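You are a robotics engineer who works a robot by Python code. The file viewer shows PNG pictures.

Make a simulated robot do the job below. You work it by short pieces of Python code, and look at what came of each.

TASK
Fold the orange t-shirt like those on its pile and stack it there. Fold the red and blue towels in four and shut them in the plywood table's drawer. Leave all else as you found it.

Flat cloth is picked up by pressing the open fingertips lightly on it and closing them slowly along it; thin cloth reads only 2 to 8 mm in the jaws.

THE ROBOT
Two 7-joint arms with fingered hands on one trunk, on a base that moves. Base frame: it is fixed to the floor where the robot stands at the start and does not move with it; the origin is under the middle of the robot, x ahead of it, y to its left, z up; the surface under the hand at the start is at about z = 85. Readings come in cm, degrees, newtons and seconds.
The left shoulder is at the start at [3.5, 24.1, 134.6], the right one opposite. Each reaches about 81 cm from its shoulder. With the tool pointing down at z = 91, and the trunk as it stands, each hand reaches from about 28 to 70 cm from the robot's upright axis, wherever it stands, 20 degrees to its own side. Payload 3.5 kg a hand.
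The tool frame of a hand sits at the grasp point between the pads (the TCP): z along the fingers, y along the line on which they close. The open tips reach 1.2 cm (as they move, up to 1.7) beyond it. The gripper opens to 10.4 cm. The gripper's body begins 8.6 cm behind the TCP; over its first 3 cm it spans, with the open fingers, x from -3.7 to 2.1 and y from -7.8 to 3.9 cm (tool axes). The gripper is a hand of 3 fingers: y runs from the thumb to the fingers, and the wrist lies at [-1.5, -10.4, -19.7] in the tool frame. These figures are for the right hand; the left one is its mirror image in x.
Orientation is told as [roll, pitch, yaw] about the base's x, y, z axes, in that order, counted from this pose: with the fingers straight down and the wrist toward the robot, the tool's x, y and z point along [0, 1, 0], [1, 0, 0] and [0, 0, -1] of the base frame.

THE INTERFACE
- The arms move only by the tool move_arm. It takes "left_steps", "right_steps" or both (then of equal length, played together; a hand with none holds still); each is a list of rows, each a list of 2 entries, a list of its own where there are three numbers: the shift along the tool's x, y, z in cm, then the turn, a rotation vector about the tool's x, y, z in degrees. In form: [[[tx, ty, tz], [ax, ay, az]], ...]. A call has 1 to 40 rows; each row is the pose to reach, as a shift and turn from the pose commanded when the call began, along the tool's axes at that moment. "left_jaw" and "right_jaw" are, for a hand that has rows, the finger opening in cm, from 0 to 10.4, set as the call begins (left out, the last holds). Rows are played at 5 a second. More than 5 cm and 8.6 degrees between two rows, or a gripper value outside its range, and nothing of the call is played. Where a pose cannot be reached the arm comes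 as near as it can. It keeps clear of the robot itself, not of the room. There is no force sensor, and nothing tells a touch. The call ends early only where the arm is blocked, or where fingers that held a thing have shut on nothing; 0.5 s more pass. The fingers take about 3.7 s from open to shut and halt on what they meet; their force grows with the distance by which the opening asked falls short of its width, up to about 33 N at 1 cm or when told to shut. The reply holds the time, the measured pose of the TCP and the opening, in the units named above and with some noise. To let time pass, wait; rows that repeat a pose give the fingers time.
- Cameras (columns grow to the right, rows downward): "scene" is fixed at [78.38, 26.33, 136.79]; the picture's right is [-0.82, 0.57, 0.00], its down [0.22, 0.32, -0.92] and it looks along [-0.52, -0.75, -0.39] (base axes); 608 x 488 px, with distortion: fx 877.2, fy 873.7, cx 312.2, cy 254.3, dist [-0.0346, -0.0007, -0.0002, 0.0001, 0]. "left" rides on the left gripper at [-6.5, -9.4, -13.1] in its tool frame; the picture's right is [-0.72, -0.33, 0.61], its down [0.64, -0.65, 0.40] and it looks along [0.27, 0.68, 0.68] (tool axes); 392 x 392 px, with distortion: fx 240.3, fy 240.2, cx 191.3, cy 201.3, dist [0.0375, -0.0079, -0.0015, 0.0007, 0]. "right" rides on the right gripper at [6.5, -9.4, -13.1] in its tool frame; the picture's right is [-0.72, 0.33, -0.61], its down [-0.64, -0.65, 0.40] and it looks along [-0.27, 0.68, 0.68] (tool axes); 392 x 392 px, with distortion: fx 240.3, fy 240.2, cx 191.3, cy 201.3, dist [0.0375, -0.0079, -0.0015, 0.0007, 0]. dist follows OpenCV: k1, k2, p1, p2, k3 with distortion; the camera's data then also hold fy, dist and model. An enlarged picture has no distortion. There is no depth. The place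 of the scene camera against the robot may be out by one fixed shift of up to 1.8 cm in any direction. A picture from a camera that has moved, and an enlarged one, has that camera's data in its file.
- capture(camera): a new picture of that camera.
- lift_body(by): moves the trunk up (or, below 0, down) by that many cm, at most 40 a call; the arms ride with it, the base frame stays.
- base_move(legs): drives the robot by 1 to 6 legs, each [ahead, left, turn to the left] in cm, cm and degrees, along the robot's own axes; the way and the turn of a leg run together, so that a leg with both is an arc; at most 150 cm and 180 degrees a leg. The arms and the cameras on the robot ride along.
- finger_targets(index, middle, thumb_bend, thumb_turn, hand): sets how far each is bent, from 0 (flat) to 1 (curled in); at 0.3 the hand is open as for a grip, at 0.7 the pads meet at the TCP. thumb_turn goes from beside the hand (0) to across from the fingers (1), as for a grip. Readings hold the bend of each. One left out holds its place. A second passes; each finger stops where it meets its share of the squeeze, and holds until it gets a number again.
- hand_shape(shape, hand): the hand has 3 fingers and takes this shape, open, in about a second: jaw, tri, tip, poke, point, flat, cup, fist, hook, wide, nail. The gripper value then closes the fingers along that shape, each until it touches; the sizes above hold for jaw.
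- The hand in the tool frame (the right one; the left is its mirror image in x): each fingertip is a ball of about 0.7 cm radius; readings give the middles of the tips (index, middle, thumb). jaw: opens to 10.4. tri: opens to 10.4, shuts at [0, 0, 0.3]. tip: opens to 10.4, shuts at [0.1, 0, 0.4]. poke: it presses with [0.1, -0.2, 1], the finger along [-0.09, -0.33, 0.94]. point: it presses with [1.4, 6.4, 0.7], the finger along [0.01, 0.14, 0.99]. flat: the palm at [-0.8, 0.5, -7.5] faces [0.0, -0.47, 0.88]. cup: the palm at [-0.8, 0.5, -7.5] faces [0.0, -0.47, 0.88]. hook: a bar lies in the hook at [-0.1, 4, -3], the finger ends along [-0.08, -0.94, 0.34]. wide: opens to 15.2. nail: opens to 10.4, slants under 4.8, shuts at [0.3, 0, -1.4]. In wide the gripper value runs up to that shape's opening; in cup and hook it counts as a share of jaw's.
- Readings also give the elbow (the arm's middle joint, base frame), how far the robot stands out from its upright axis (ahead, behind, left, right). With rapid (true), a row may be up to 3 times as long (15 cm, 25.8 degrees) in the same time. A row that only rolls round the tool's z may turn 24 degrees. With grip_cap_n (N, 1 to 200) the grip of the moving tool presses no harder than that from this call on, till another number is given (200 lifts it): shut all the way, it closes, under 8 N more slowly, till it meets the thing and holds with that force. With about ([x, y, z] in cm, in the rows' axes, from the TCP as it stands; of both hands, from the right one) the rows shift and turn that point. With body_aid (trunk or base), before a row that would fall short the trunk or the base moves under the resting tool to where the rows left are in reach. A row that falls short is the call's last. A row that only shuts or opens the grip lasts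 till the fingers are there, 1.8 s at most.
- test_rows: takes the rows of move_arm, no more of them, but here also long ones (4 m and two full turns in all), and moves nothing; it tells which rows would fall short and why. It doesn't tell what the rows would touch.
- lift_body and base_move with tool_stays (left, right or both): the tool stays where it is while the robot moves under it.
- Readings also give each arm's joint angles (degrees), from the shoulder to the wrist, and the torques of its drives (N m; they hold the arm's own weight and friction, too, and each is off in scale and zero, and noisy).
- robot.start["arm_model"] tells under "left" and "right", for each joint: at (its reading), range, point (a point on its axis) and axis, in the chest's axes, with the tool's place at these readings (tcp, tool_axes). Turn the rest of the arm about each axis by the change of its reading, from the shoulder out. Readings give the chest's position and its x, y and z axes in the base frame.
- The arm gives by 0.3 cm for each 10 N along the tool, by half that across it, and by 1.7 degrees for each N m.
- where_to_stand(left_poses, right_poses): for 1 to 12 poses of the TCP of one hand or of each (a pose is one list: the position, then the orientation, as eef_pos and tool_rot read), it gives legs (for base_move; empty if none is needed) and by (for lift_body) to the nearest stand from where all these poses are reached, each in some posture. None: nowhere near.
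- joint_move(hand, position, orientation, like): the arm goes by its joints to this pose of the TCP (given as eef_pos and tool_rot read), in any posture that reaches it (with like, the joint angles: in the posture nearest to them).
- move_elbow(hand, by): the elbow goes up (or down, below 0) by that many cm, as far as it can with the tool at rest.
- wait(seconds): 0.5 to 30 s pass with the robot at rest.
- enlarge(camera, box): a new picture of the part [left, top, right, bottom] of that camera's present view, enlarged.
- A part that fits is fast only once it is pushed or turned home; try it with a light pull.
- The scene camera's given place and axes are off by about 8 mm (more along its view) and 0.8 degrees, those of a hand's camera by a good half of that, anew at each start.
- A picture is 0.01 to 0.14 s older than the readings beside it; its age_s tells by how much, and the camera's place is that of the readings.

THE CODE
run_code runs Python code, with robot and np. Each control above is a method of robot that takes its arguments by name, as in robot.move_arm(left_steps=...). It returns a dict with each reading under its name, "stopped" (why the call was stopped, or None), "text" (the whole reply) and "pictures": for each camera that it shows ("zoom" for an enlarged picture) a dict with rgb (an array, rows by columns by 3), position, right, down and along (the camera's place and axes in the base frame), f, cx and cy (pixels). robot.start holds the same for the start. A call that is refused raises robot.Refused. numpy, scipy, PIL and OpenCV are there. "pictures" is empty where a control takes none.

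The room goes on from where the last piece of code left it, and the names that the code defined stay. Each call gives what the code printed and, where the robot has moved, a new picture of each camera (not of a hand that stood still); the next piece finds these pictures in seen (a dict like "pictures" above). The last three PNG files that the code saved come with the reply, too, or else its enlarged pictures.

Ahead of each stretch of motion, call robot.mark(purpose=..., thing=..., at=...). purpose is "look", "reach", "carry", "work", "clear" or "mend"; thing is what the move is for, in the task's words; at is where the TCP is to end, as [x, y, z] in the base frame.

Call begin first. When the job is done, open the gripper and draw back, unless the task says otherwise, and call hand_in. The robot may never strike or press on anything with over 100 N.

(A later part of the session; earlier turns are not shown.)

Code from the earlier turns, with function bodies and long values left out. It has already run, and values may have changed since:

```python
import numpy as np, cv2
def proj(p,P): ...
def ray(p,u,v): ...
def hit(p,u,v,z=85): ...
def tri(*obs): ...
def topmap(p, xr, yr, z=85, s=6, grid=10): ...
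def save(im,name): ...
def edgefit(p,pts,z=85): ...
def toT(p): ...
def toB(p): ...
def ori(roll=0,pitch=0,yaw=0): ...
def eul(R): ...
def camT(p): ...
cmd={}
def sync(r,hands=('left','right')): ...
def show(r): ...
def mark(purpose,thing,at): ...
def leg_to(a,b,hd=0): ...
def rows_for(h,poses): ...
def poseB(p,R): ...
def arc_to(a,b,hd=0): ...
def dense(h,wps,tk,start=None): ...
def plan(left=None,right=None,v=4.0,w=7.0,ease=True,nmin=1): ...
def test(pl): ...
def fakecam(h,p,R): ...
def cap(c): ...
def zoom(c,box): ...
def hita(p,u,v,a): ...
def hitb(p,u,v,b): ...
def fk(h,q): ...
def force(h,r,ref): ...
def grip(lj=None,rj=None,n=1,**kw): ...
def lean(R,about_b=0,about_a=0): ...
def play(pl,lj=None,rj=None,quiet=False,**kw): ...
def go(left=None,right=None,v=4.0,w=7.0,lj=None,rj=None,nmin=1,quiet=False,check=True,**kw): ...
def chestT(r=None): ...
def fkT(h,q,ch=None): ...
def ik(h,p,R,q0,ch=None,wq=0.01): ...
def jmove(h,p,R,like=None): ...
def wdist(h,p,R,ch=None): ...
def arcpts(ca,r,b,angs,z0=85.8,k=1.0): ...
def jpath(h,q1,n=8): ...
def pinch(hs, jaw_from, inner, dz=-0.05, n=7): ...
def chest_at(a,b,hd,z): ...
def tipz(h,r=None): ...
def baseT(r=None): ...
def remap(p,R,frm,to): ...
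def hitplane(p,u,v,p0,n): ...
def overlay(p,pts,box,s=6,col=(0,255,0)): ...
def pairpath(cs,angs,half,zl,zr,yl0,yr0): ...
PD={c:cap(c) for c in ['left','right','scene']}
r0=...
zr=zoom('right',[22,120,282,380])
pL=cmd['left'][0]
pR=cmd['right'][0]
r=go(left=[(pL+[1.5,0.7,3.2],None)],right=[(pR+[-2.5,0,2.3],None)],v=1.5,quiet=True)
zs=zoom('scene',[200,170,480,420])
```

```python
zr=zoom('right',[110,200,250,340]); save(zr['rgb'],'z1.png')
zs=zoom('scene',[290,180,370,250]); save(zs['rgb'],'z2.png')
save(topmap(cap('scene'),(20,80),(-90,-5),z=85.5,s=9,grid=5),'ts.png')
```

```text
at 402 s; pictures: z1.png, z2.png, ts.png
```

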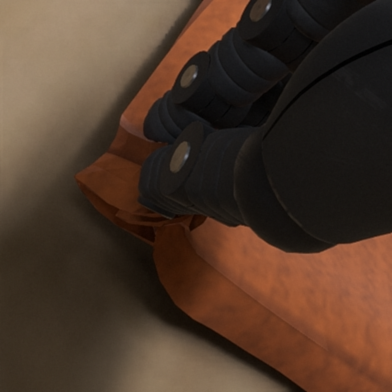

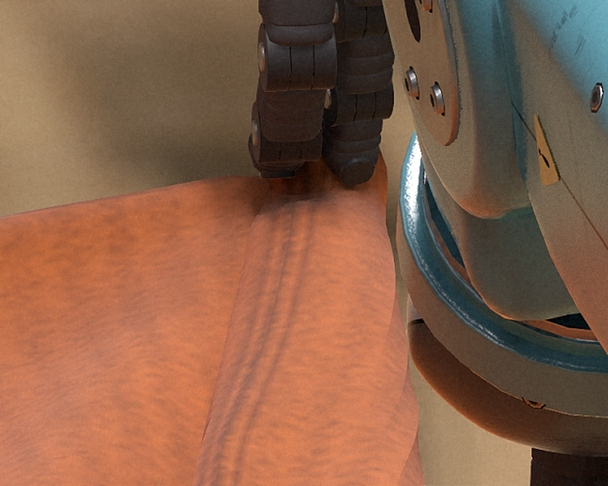

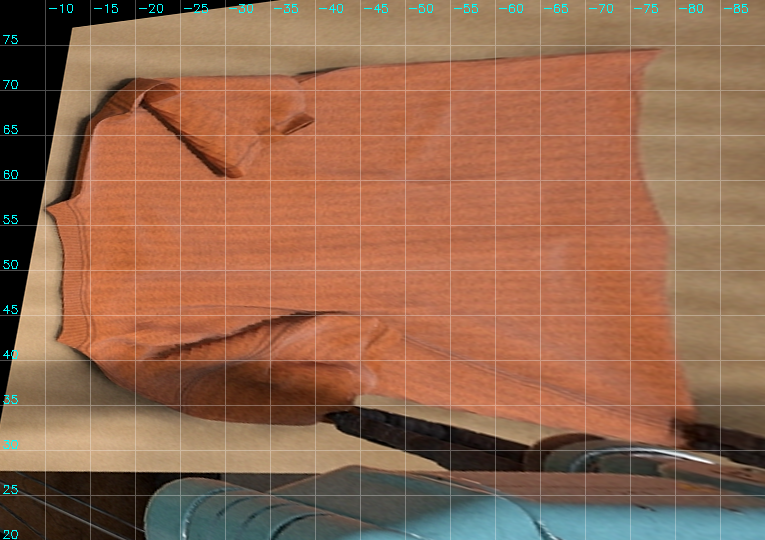

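```python
mark('work','orange t-shirt',(54,-30.5,89))
r=go(left=[(np.array([43,-36,97.]),ori(0,0,-95)),(np.array([49,-33,95.]),ori(0,0,-90)),(np.array([54,-30.5,89.3]),ori(0,0,-85))],
     right=[(np.array([36.5,-79,91.]),None),(np.array([39.3,-79,90.6]),None),(np.array([42,-79,88.2]),None)],v=2.2,quiet=True)
for h in ('left','right'): print(h, r[h+'_fingertips'])
save(topmap(cap('scene'),(20,80),(-90,-5),z=85.5,s=9,grid=5),'ts.png')
save(topmap(cap('right'),(20,80),(-90,-5),z=85.6,s=9,grid=5),'tr.png')
save(topmap(cap('left'),(20,80),(-90,-5),z=85.6,s=9,grid=5),'tl.png')
```

```text
left [[-0.62, -0.37, 0.24], [1.05, 0.39, 0.43], [0.14, -0.5, 0.2]]
right [[0.69, 0.35, 0.45], [-0.95, 0.13, 0.33], [0.09, -1.02, 0.44]]
at 405 s; pictures: scene, right, left, ts.png, tr.png, tl.png
```

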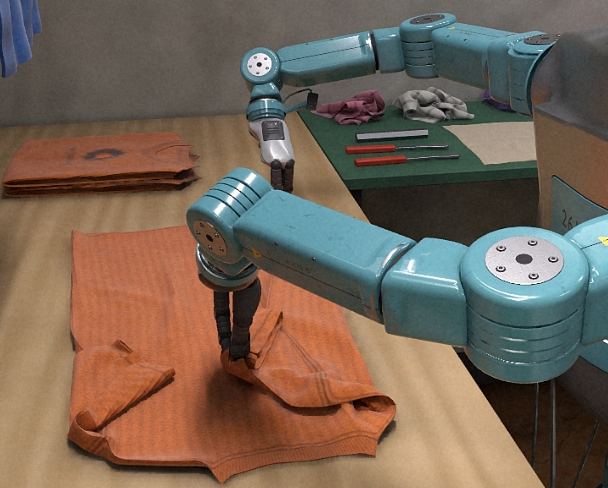

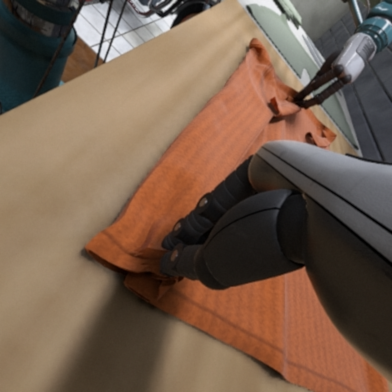

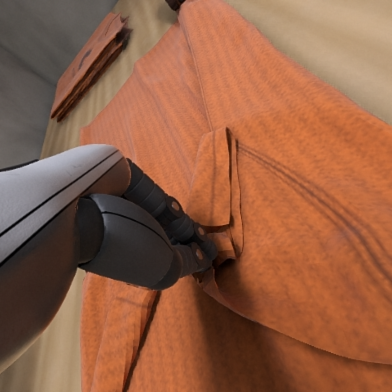

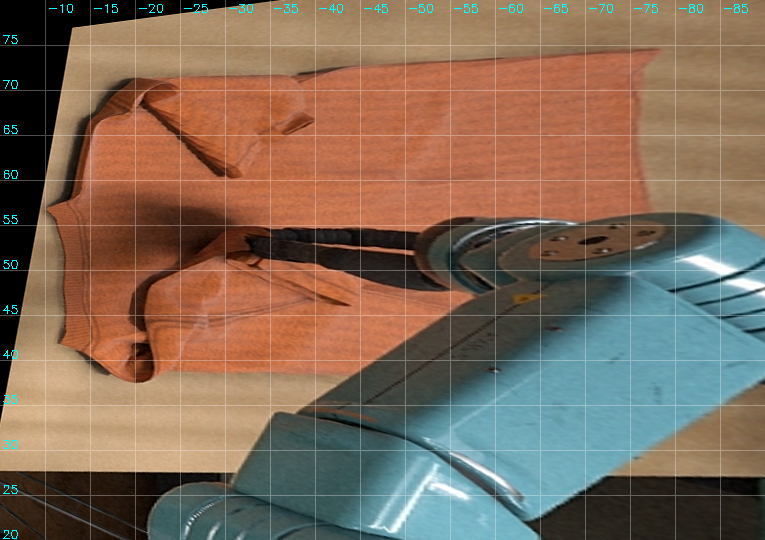

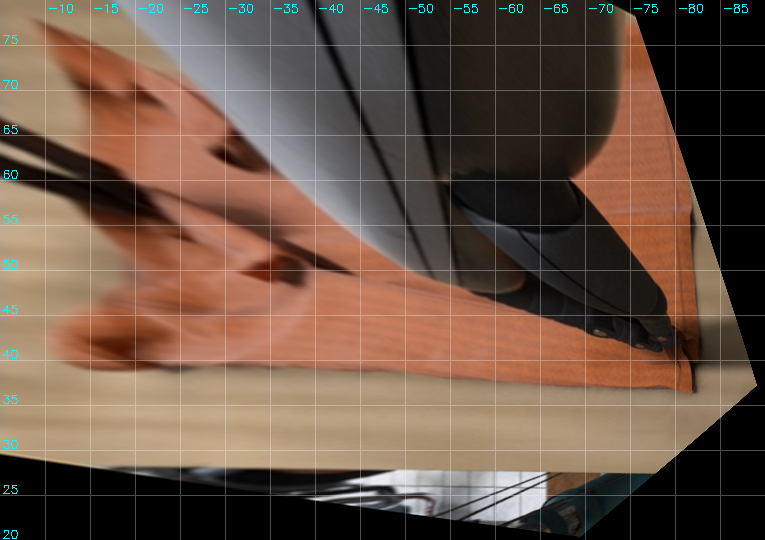

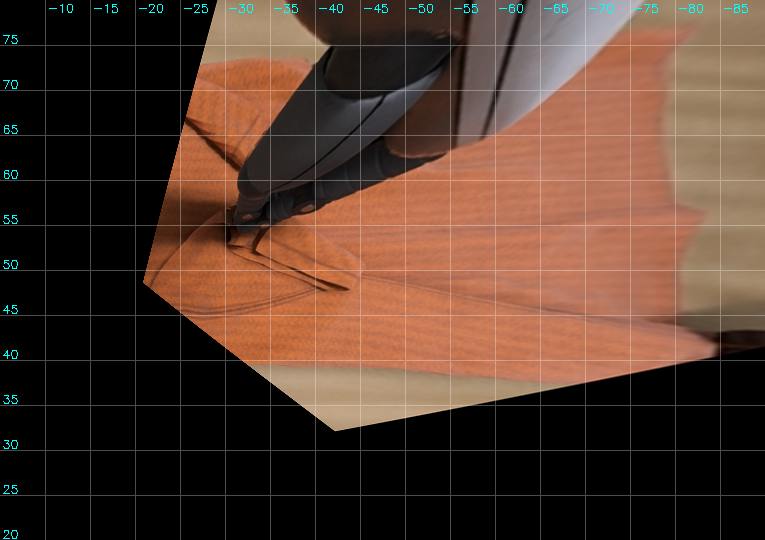

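```python
r=go(left=[(np.array([51.3,-31,88.0]),None)],right=[(np.array([44,-79,87.6]),None)],v=1.2,quiet=True)
mark('clear','orange t-shirt',(55,-28,98))
r=grip(lj=2.6,rj=2.6,n=2,quiet=True)
r=go(left=[(np.array([52,-31,92.]),None),(np.array([57,-24,99.]),ori(0,0,-60))],right=[(np.array([44.5,-79,92.]),None),(np.array([58,-74,99.]),ori(0,-5,55))],v=3.5,lj=3.2,rj=3.2,quiet=True)
save(topmap(cap('scene'),(20,80),(-90,-5),z=85.5,s=9,grid=5),'ts.png')
save(topmap(cap('right'),(20,80),(-90,-5),z=85.5,s=9,grid=5),'tr.png')
save(topmap(cap('left'),(20,80),(-90,-5),z=85.5,s=9,grid=5),'tl.png')
```

```text
at 411 s; pictures: scene, right, left, ts.png, tr.png, tl.png
```

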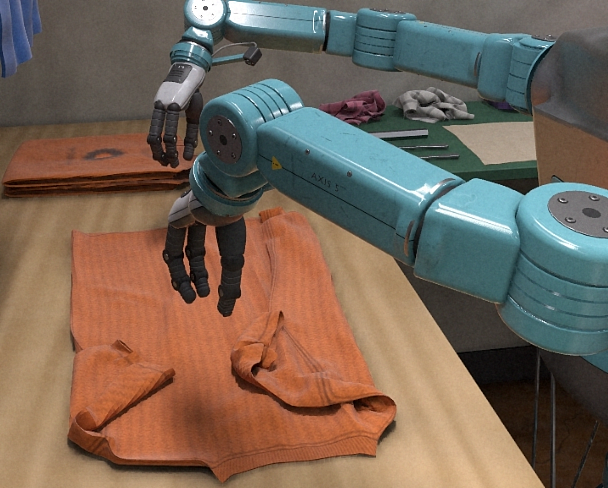

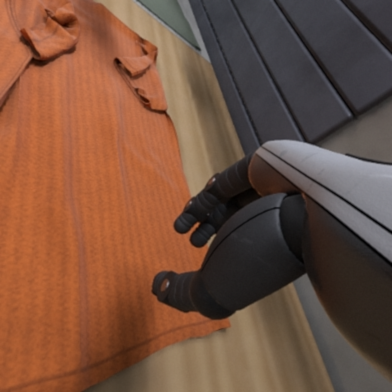

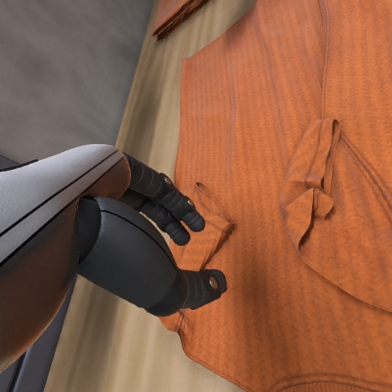

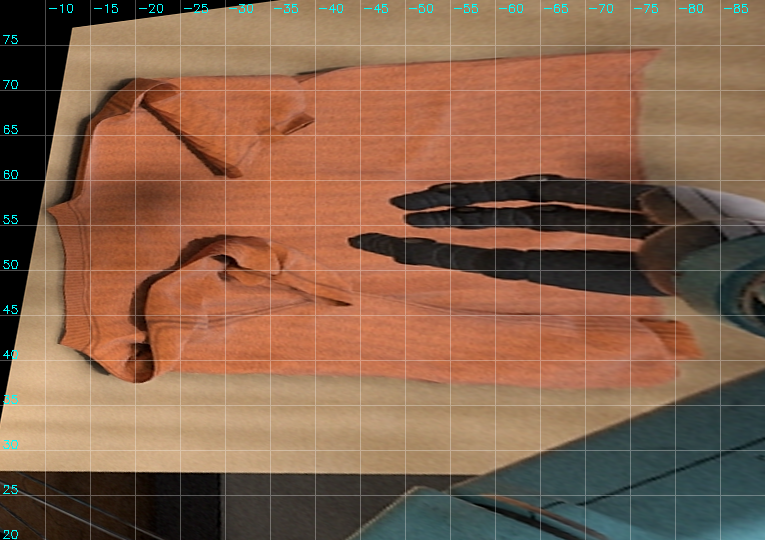

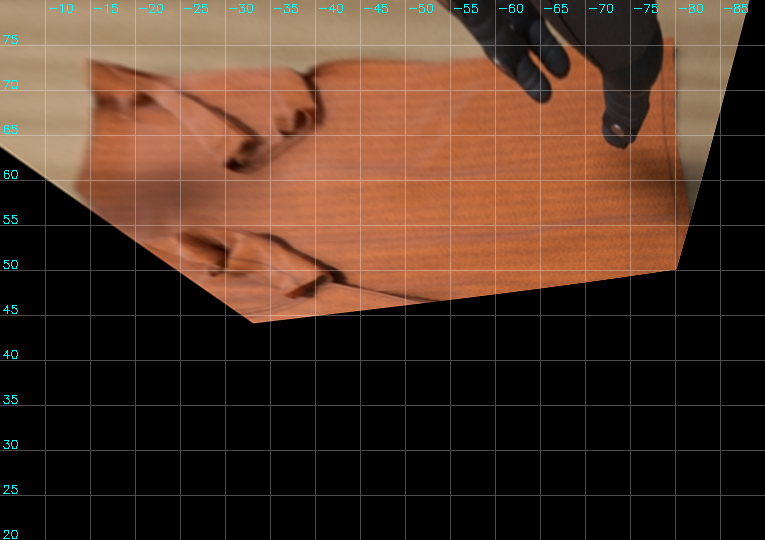

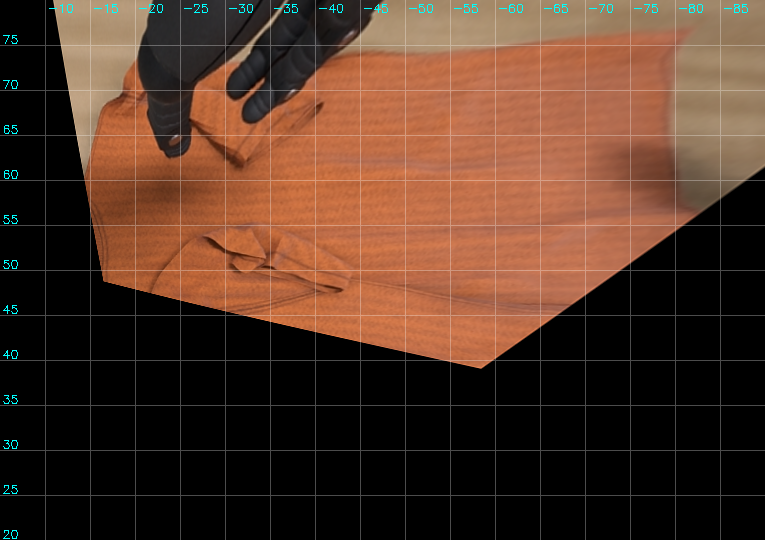

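```python
mark('reach','orange t-shirt',(71,-24.5,86.3))
r=robot.base_move(legs=[arc_to(5,-50,0)],tool_stays='both'); sync(r); show(r); print(r.get('cut short'))
RL=lean(ori(0,0,-72),about_b=-10); RR=lean(ori(0,0,72),about_b=-15)
r0=go(left=[(np.array([70.7,-25,90.5]),RL)],right=[(np.array([73.9,-77.2,90.]),RR)],v=3,quiet=True)
zl=zoom('left',[90,130,330,370]); save(zl['rgb'],'z1.png')
save(topmap(cap('right'),(55,85),(-90,-60),z=85.4,s=18,grid=5),'tr.png')
save(topmap(cap('left'),(50,80),(-45,-10),z=85.8,s=18,grid=5),'tl.png')
```

```text
left T [ 56.93 -24.39  99.  ] rot [  0.2  -0.1 -60.4] gap 3.29 elbow [ 30.  -0. 112.] q [91.9, 63.1, -68.2, 101.6, 103.1, -69.9, -23.9]
right T [ 57.85 -74.39  98.94] rot [ 0.1 -5.  54.5] gap 3.16 elbow [  29. -101.  115.] q [106.8, 65.9, -89.3, 105.2, 106.1, -54.9, -18.2]
t 416.0 base T [  5.1 -49.8] 0.1 chest [ 12.  -50.2 113.8] bow 10.9 travel [-23.1, 52.3] out [58.0, 24.0, 57.0, 57.0] stopped None
None
at 418 s; pictures: scene, right, left, z1.png, tr.png, tl.png
```

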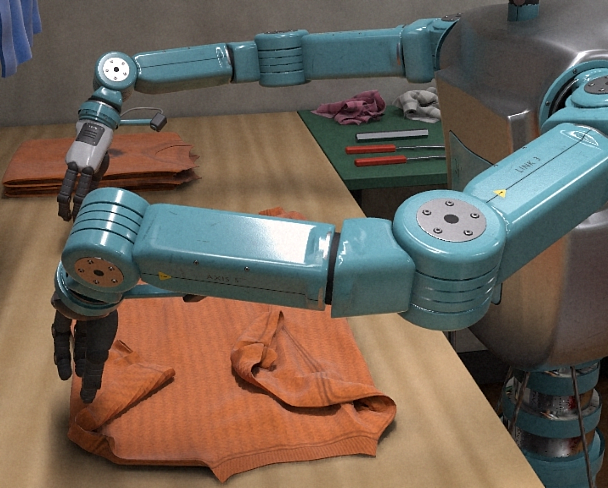

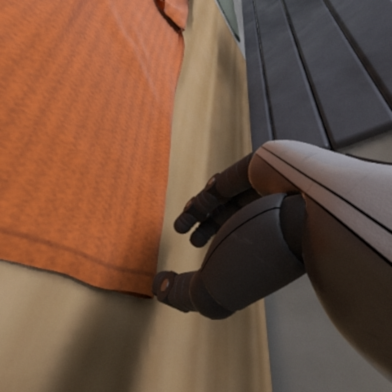

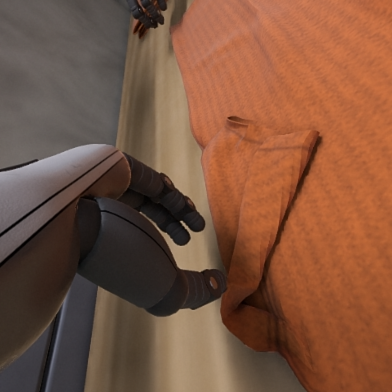

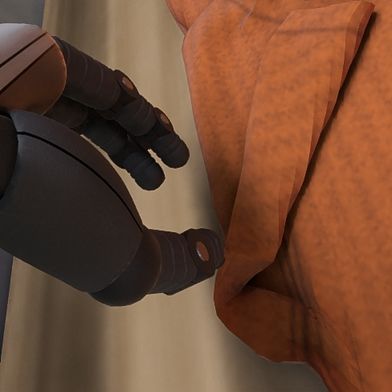

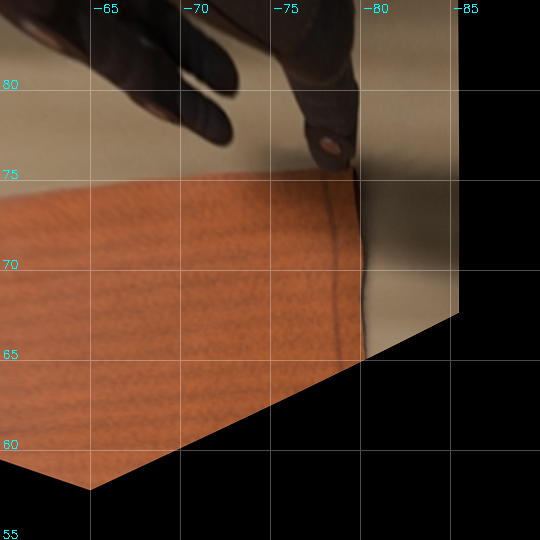

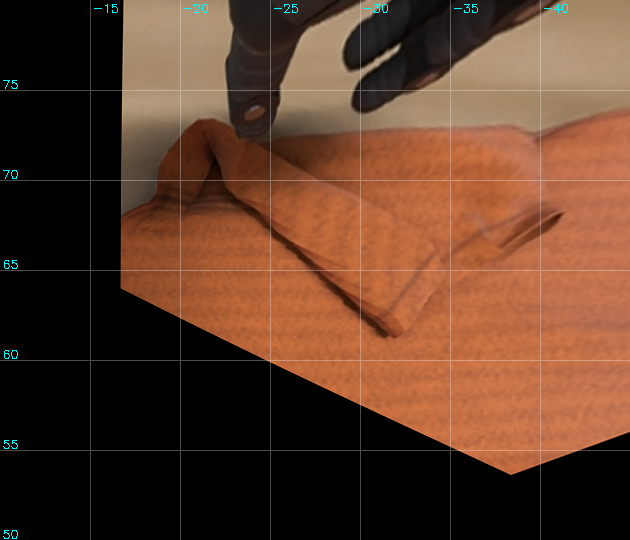

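```python
r=go(left=[(np.array([70.7,-25,86.5]),None)],right=[(np.array([74.0,-76.7,86.15]),None)],v=1.5,quiet=True)
for h in ('left','right'): print(h, force(h,r,r0)[0], tipz(h))
r=pinch(['left','right'],0,{'left':0,'right':0},dz=0.0)
mark('work','orange t-shirt',(60,-25,88.8))
r=go(left=[(np.array([69.7,-25,89.]),None),(np.array([66,-25,92.]),None)],right=[(np.array([72.3,-76.7,89.]),None),(np.array([65.5,-76.7,95.]),None)],v=2,quiet=True)
for h in ('left','right'): print(h, r[h+'_fingertips'])
zs=zoom('scene',[40,170,400,488]); save(zs['rgb'],'z2.png')
```

```text
left [ 1.9 -1.   0.5] [[70.84, -27.41, 86.25], [72.42, -26.86, 86.58], [69.94, -22.79, 86.14]]
right [ 0.2 -0.3  3.6] [[74.24, -74.27, 86.05], [75.72, -74.77, 86.42], [73.42, -78.96, 85.93]]
left T [ 70.68 -25.08  86.7 ] rot [  9.7  -3.3 -72.2] gap 0.0 elbow [ 38.  -9. 106.] q [82.4, 39.0, -68.7, 58.7, 104.1, -61.8, -66.3]
right T [ 73.99 -76.64  86.37] rot [-14.3  -4.6  72.3] gap 0.0 elbow [ 39. -90. 108.] q [88.3, 36.2, -81.0, 48.0, 117.2, -55.7, -78.1]
t 422.6 base T [  5.1 -49.8] 0.1 chest [ 11.9 -50.2 113.7] bow 10.9 travel [-23.1, 52.3] out [72.0, 24.0, 48.0, 46.0] stopped None
left [[-0.54, 0.14, 0.48], [1.08, 0.18, 0.47], [0.0, -1.12, 0.38]]
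right [[0.67, 0.53, 0.44], [-1.16, -0.11, 0.23], [-0.12, -0.56, 0.4]]
at 425 s; pictures: scene, right, left, z2.png
```

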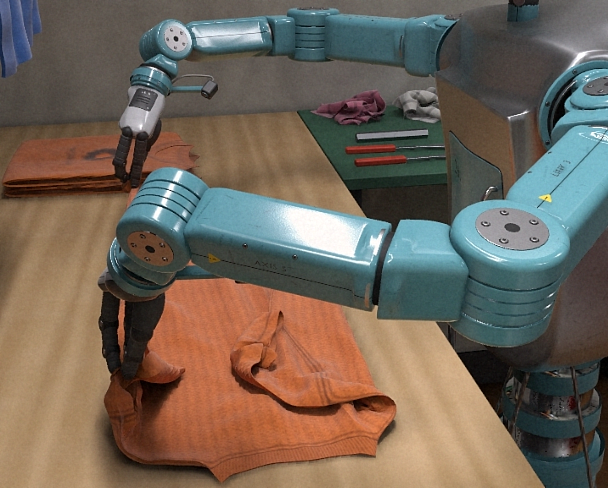

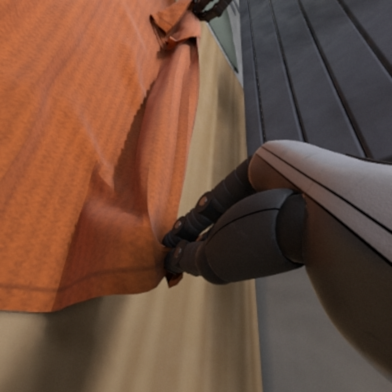

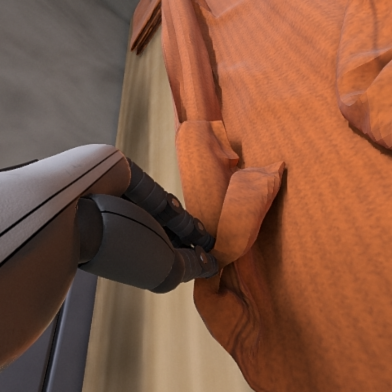

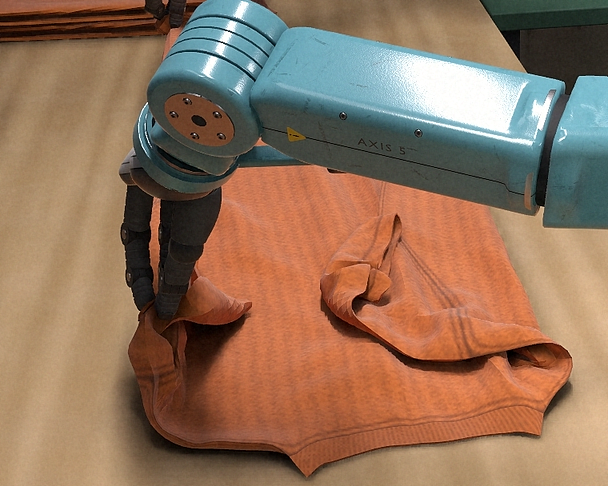

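```python
r=go(left=[(np.array([63,-25,91.5]),None),(np.array([59.8,-25,88.9]),None)],right=[(np.array([61,-76.9,93.]),None),(np.array([56.3,-77.2,88.2]),None)],v=2,quiet=True)
save(topmap(cap('scene'),(20,80),(-90,-5),z=85.5,s=9,grid=5),'ts.png')
save(topmap(cap('right'),(20,80),(-90,-5),z=85.6,s=9,grid=5),'tr.png')
save(topmap(cap('left'),(20,80),(-90,-5),z=85.6,s=9,grid=5),'tl.png')
```

```text
at 428 s; pictures: scene, right, left, ts.png, tr.png, tl.png
```

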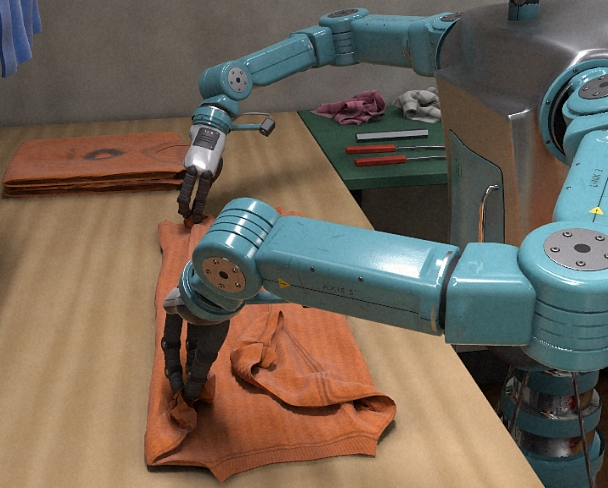

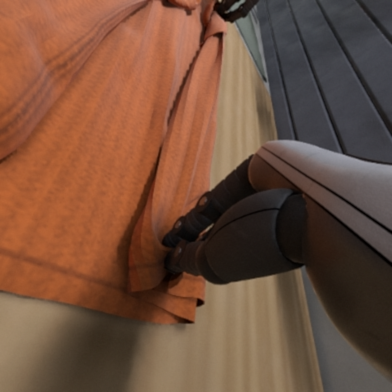

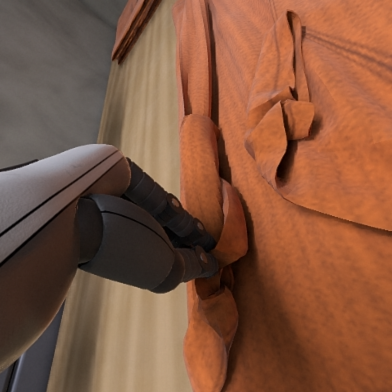

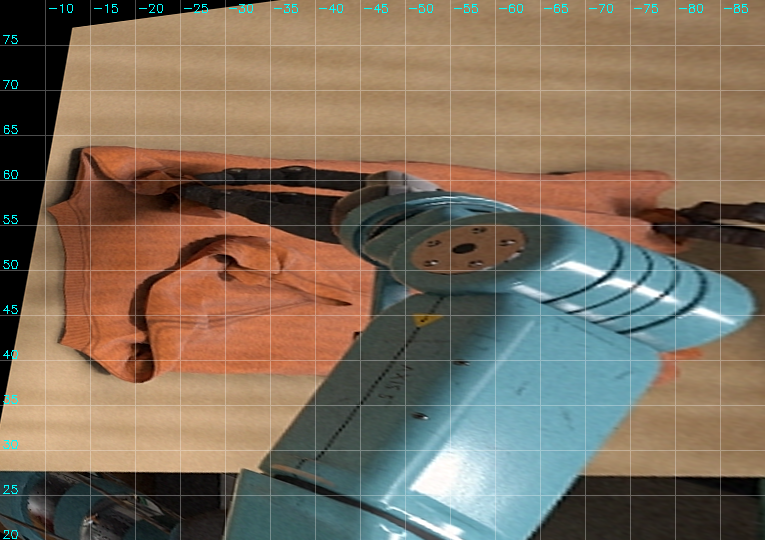

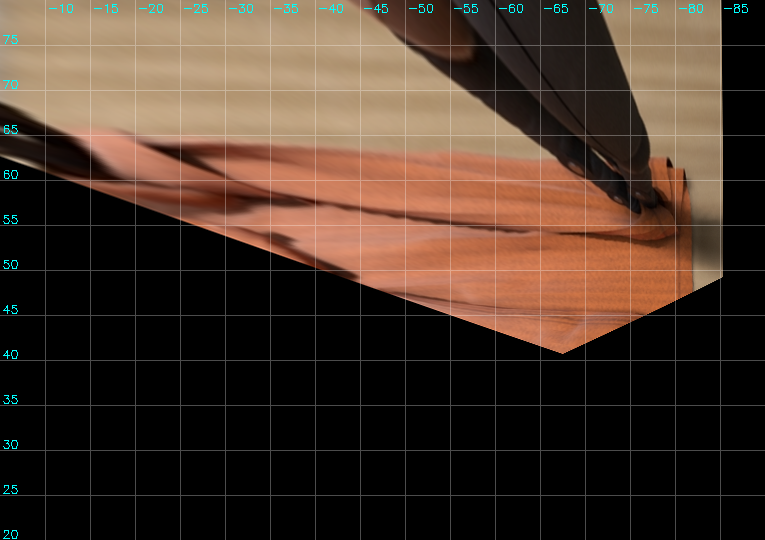

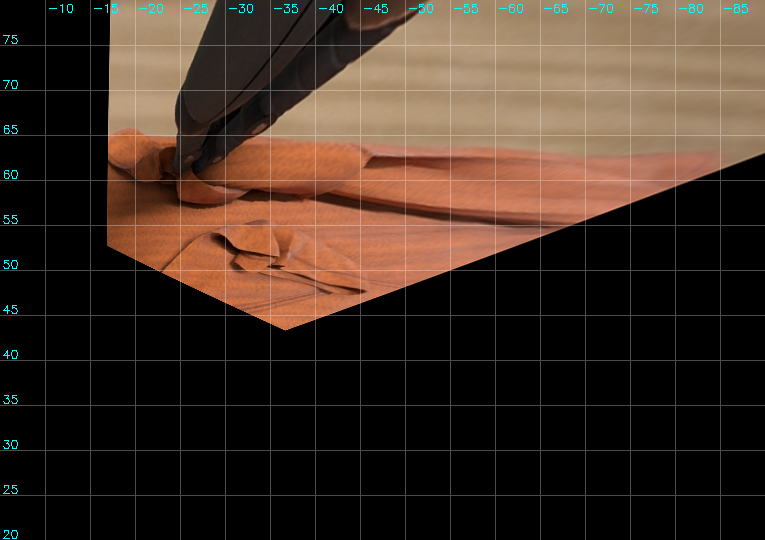

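```python
zr=zoom('right',[110,220,230,340]); save(zr['rgb'],'z1.png')
zs=zoom('scene',[130,190,230,290]); save(zs['rgb'],'z2.png')
zs=zoom('scene',[125,350,265,488]); save(zs['rgb'],'z3.png')
```

```text
at 428 s; pictures: z1.png, z2.png, z3.png
```

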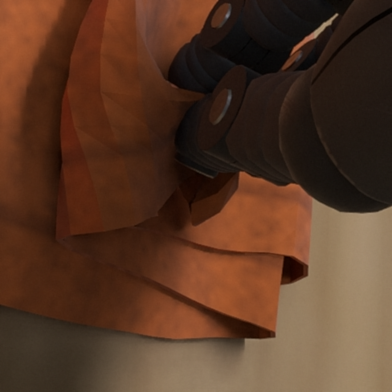

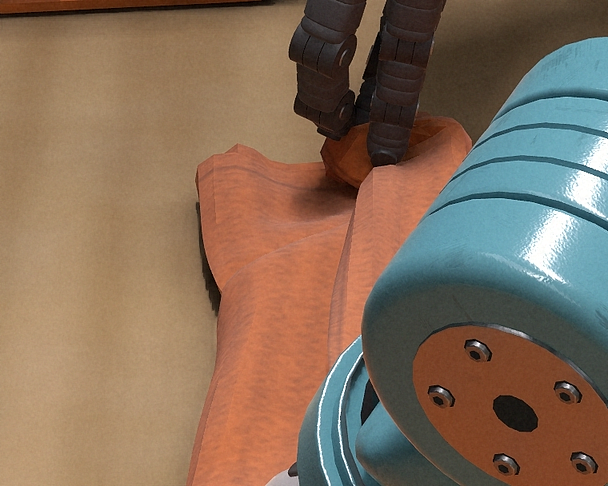

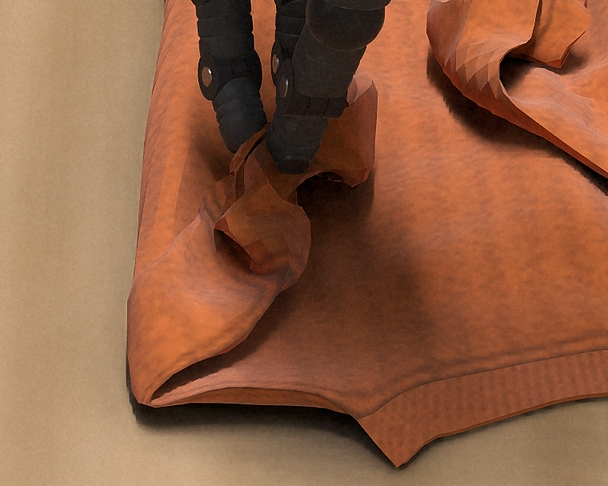

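```python
mark('mend','orange t-shirt',(66,-77.5,97.5))
r=go(left=[(np.array([62,-25,91.5]),None),(np.array([66.5,-25,92.6]),None)],right=[(np.array([60,-77.5,95.]),None),(np.array([66.5,-77.8,97.3]),lean(ori(0,0,75),about_b=-5))],v=2,quiet=True)
zr=zoom('right',[40,120,280,360]); save(zr['rgb'],'z1.png')
save(topmap(cap('right'),(30,80),(-90,-5),z=85.5,s=9,grid=5),'tr.png')
```

```text
at 430 s; pictures: scene, right, left, z1.png, tr.png
```

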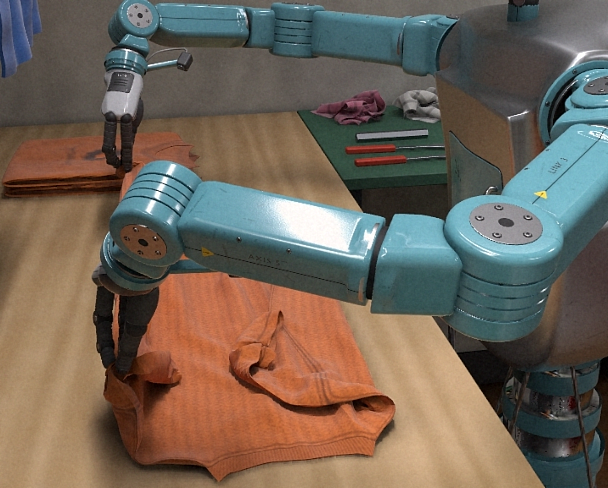

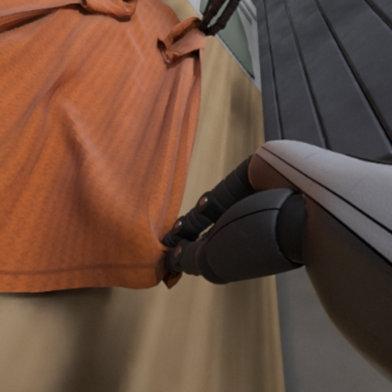

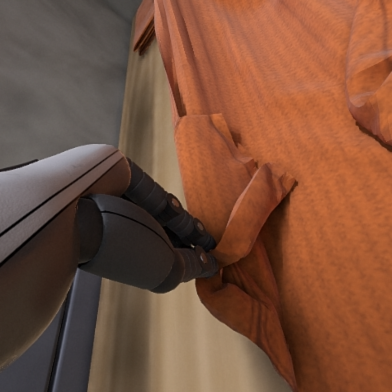

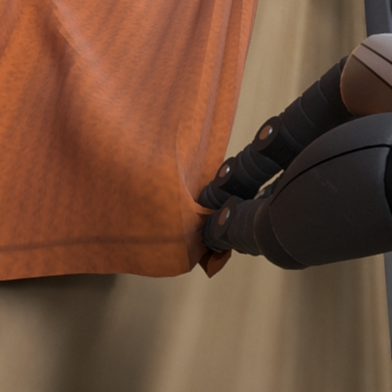

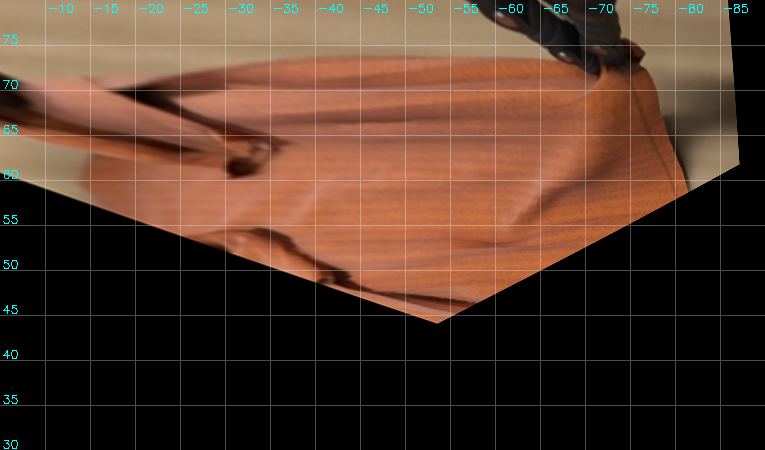

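```python
mark('work','orange t-shirt',(57,-77.5,88.3))
def LL(x): return lean(ori(0,0,-76),about_b=x)
def RRr(x): return lean(ori(0,0,78),about_b=x)
r=go(left=[(np.array([67,-25,91.6]),LL(-22)),(np.array([63.5,-25,91.8]),LL(-35))],
     right=[(np.array([67,-77.9,95.]),RRr(-22)),(np.array([62,-78,94.6]),RRr(-38))],v=1.6,w=6,quiet=True)
zr=zoom('right',[40,120,280,360]); save(zr['rgb'],'z1.png')
save(topmap(cap('right'),(30,80),(-90,-5),z=85.5,s=9,grid=5),'tr.png')
```

```text
at 434 s; pictures: scene, right, left, z1.png, tr.png
```

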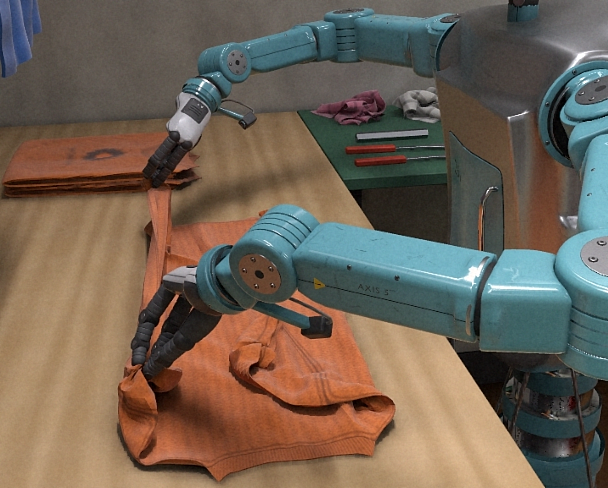

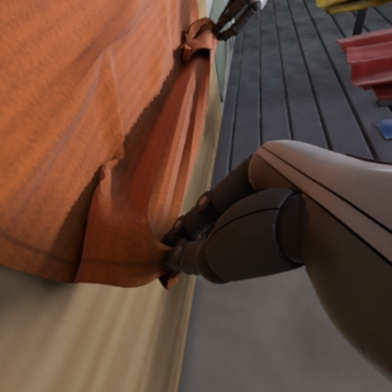

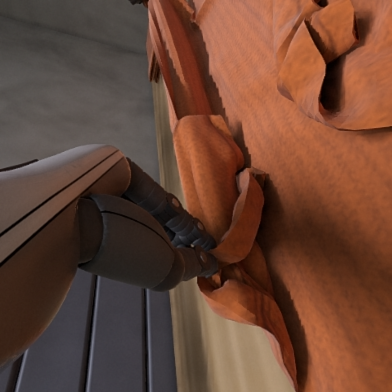

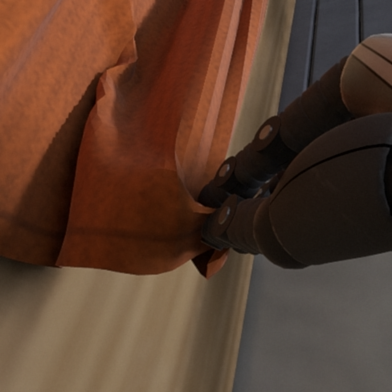

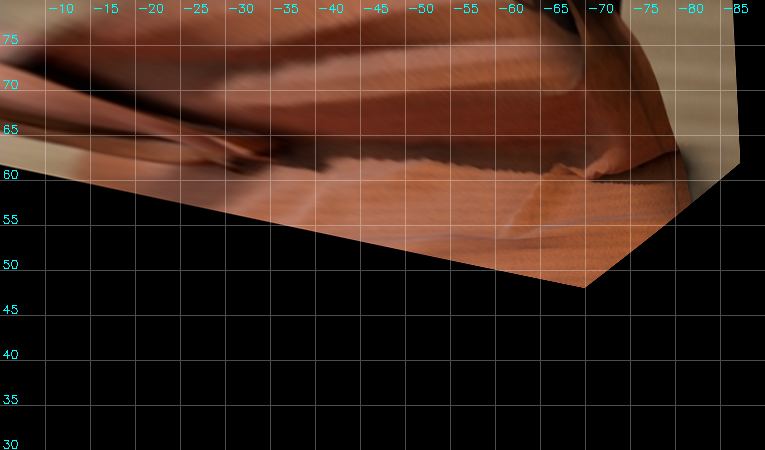

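```python
r=go(left=[(np.array([61.5,-25,95.6]),LL(-28)),(np.array([57.5,-25,94.6]),LL(-28))],
     right=[(np.array([60,-78,99.6]),RRr(-30)),(np.array([54,-78,98.]),RRr(-30))],v=1.8,w=6,quiet=True)
zr=zoom('right',[40,120,280,360]); save(zr['rgb'],'z1.png')
zs=zoom('scene',[100,160,400,488]); save(zs['rgb'],'z2.png')
```

```text
at 438 s; pictures: scene, right, left, z1.png, z2.png
```

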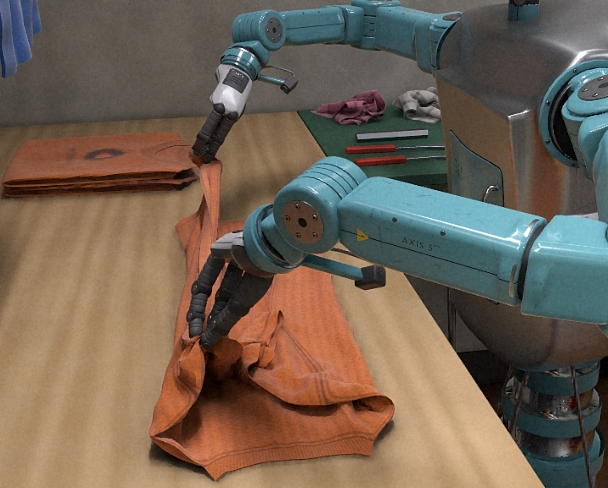

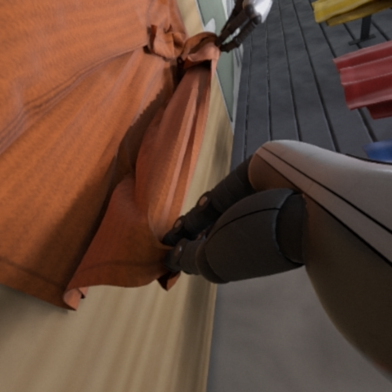

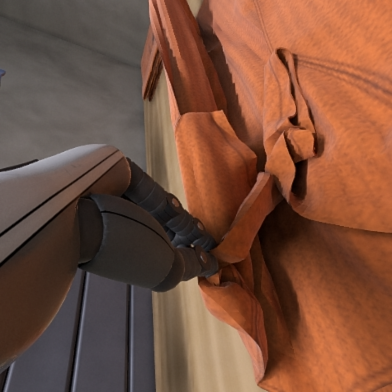

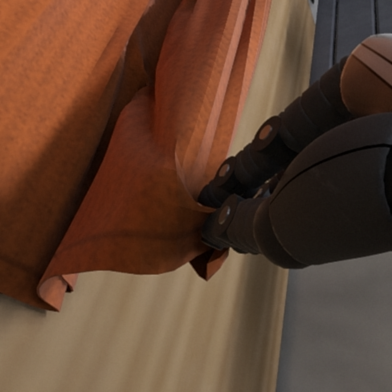

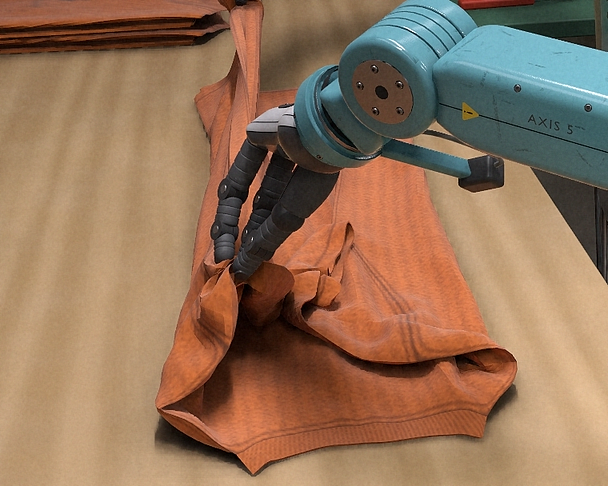

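```python
r=go(left=[(np.array([59.5,-25,91.8]),LL(-28))],right=[(np.array([57,-78,93.]),RRr(-30))],v=1.5,w=6,quiet=True)
zr=zoom('right',[40,120,280,360]); save(zr['rgb'],'z1.png')
zs=zoom('scene',[100,160,400,488]); save(zs['rgb'],'z2.png')
```

```text
at 439 s; pictures: scene, right, left, z1.png, z2.png
```

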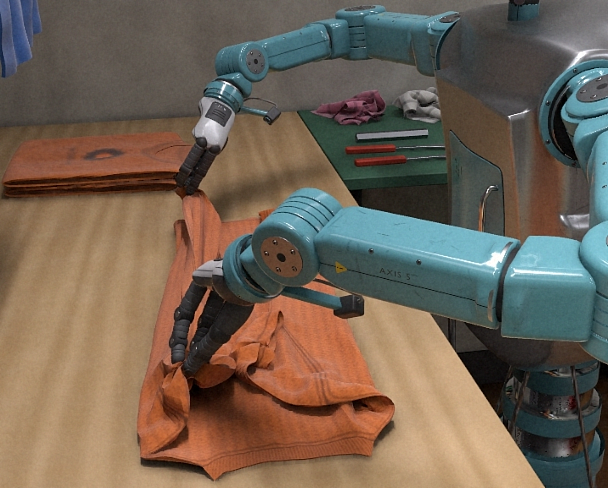

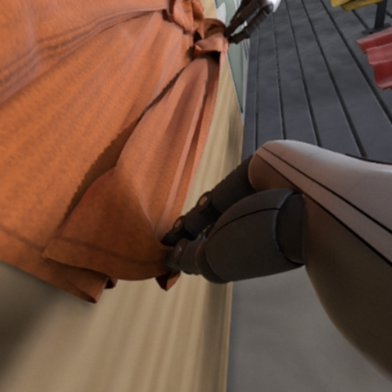

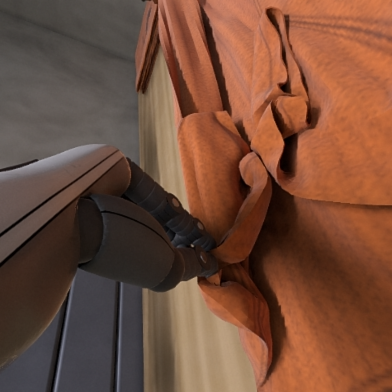

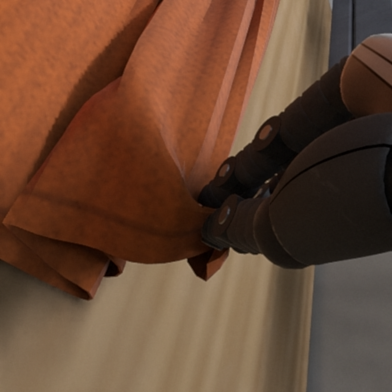

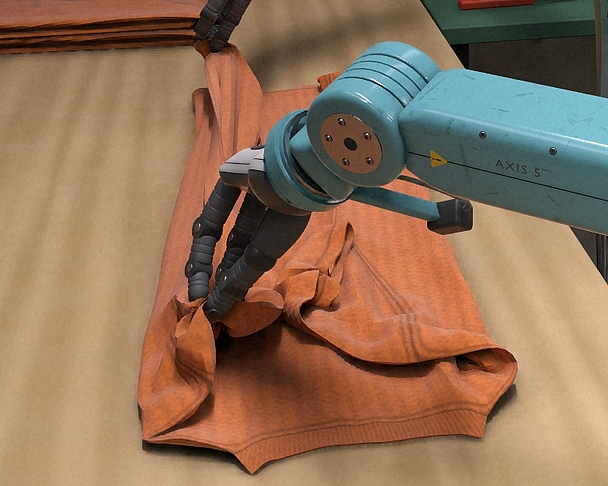

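```python
mark('mend','orange t-shirt',(75,-77.5,87.2))
r=go(left=[(np.array([66,-25,92.]),LL(-18)),(np.array([71.3,-25,87.6]),LL(-10))],right=[(np.array([66,-77.8,95.]),RRr(-20)),(np.array([75.0,-77.3,87.3]),lean(ori(0,0,72),about_b=-15))],v=2.2,quiet=True)
r=grip(lj=3.0,rj=3.0,n=2,quiet=True)
r=go(left=[(np.array([71,-25,91.5]),None),(np.array([63,-29,94.]),ori(0,0,-20))],right=[(np.array([75,-77.3,90.5]),None),(np.array([73,-77,92.]),ori(0,0,10))],v=2.5,w=8,lj=4,rj=3.4,quiet=True)
save(topmap(cap('scene'),(20,80),(-90,-5),z=85.5,s=9,grid=5),'ts.png')
save(topmap(cap('right'),(55,85),(-90,-50),z=85.4,s=16,grid=5),'tr.png')
save(topmap(cap('left'),(50,80),(-50,-10),z=86,s=16,grid=5),'tl.png')
```

```text
at 447 s; pictures: scene, right, left, ts.png, tr.png, tl.png
```

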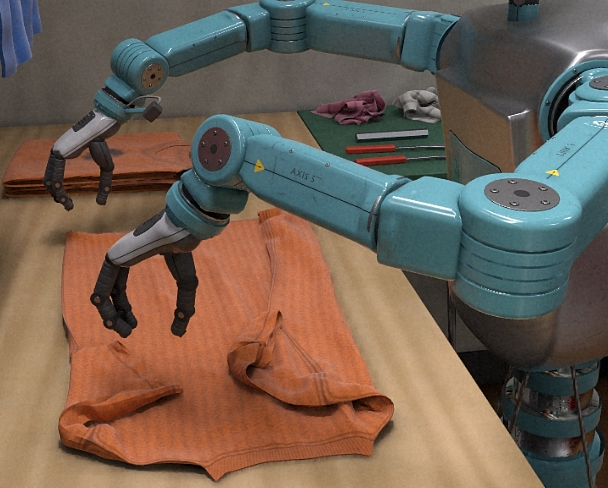

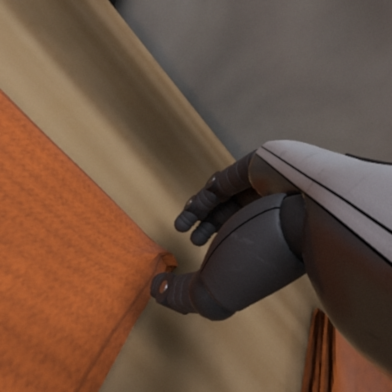

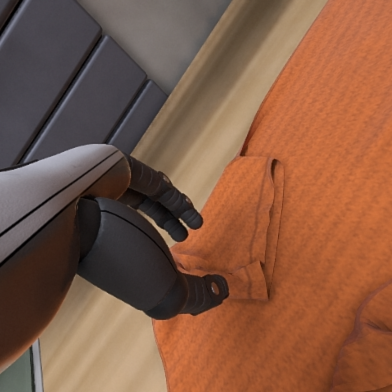

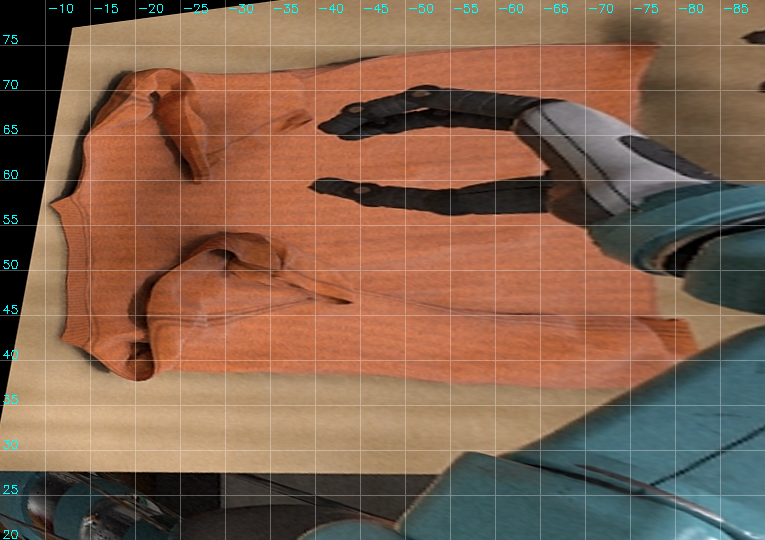

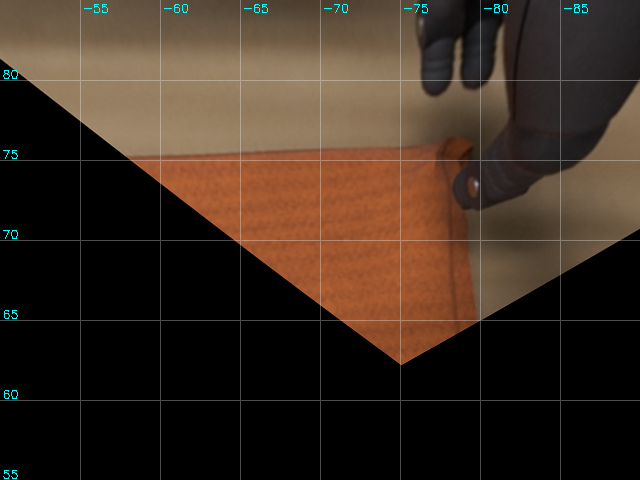

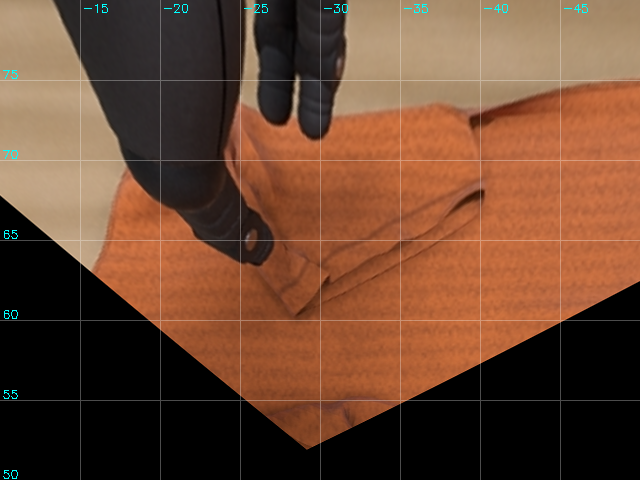

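```python
pl_=cap('left'); ps=cap('scene')
print(tri((pl_,268,300),(ps,183,390)))
mark('reach','orange t-shirt',(61.8,-28.8,86.7))
r0=go(left=[(np.array([61.8,-28.8,89.5]),ori(0,0,-12))],right=[(np.array([74.7,-76.2,89.]),ori(0,0,2))],v=2,quiet=True)
r=go(left=[(np.array([61.8,-28.8,86.75]),None)],right=[(np.array([74.7,-76.2,86.1]),None)],v=1.3,quiet=True)
for h in ('left','right'): print(h, force(h,r,r0)[0], tipz(h))
r=pinch(['left','right'],1.8,{'left':0,'right':-1},dz=0.0)
pL=cmd['left'][0]; pR=cmd['right'][0]
mark('work','orange t-shirt',(66,-76.5,95))
r=go(left=[(pL+[-0.3,0,2],None),(np.array([57,-28.5,92.5]),ori(0,-8,-15))],right=[(pR+[-1,0,3],None),(np.array([66.5,-76.5,95.]),ori(0,-22,2))],v=2,quiet=True)
for h in ('left','right'): print(h, r[h+'_fingertips'])
zs=zoom('scene',[40,170,400,488]); save(zs['rgb'],'z2.png')
```

```text
(array([ 60.01996843, -28.08966598,  85.03403568]), [0.57, 0.57])
left [0.6 0.2 1.1] [[64.29, -29.95, 86.37], [64.63, -28.27, 86.32], [59.11, -28.15, 86.37]]
right [-3.8 -0.7  4.8] [[77.08, -75.59, 85.75], [77.15, -77.15, 85.8], [72.24, -76.36, 85.85]]
left T [ 61.8  -28.76  86.76] rot [  0.    0.  -12.2] gap 0.0 elbow [ 34.  -4. 108.] q [83.9, 52.5, -81.4, 108.2, 51.3, -62.4, 49.9]
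right T [ 73.77 -76.21  86.33] rot [0.1 0.1 2.1] gap 0.0 elbow [ 40. -91. 114.] q [104.2, 37.6, -111.0, 72.6, 71.6, -43.3, 46.2]
t 451.0 base T [  5.1 -49.8] 0.1 chest [ 11.9 -50.2 113.8] bow 10.9 travel [-23.1, 52.3] out [73.0, 24.0, 53.0, 48.0] stopped None
left [[-0.64, -0.28, 0.37], [1.07, -0.12, 0.37], [0.28, -0.18, 0.14]]
right [[0.71, 0.38, 0.53], [-1.09, 0.34, 0.57], [-0.04, -1.1, 0.43]]
at 455 s; pictures: scene, right, left, z2.png
```

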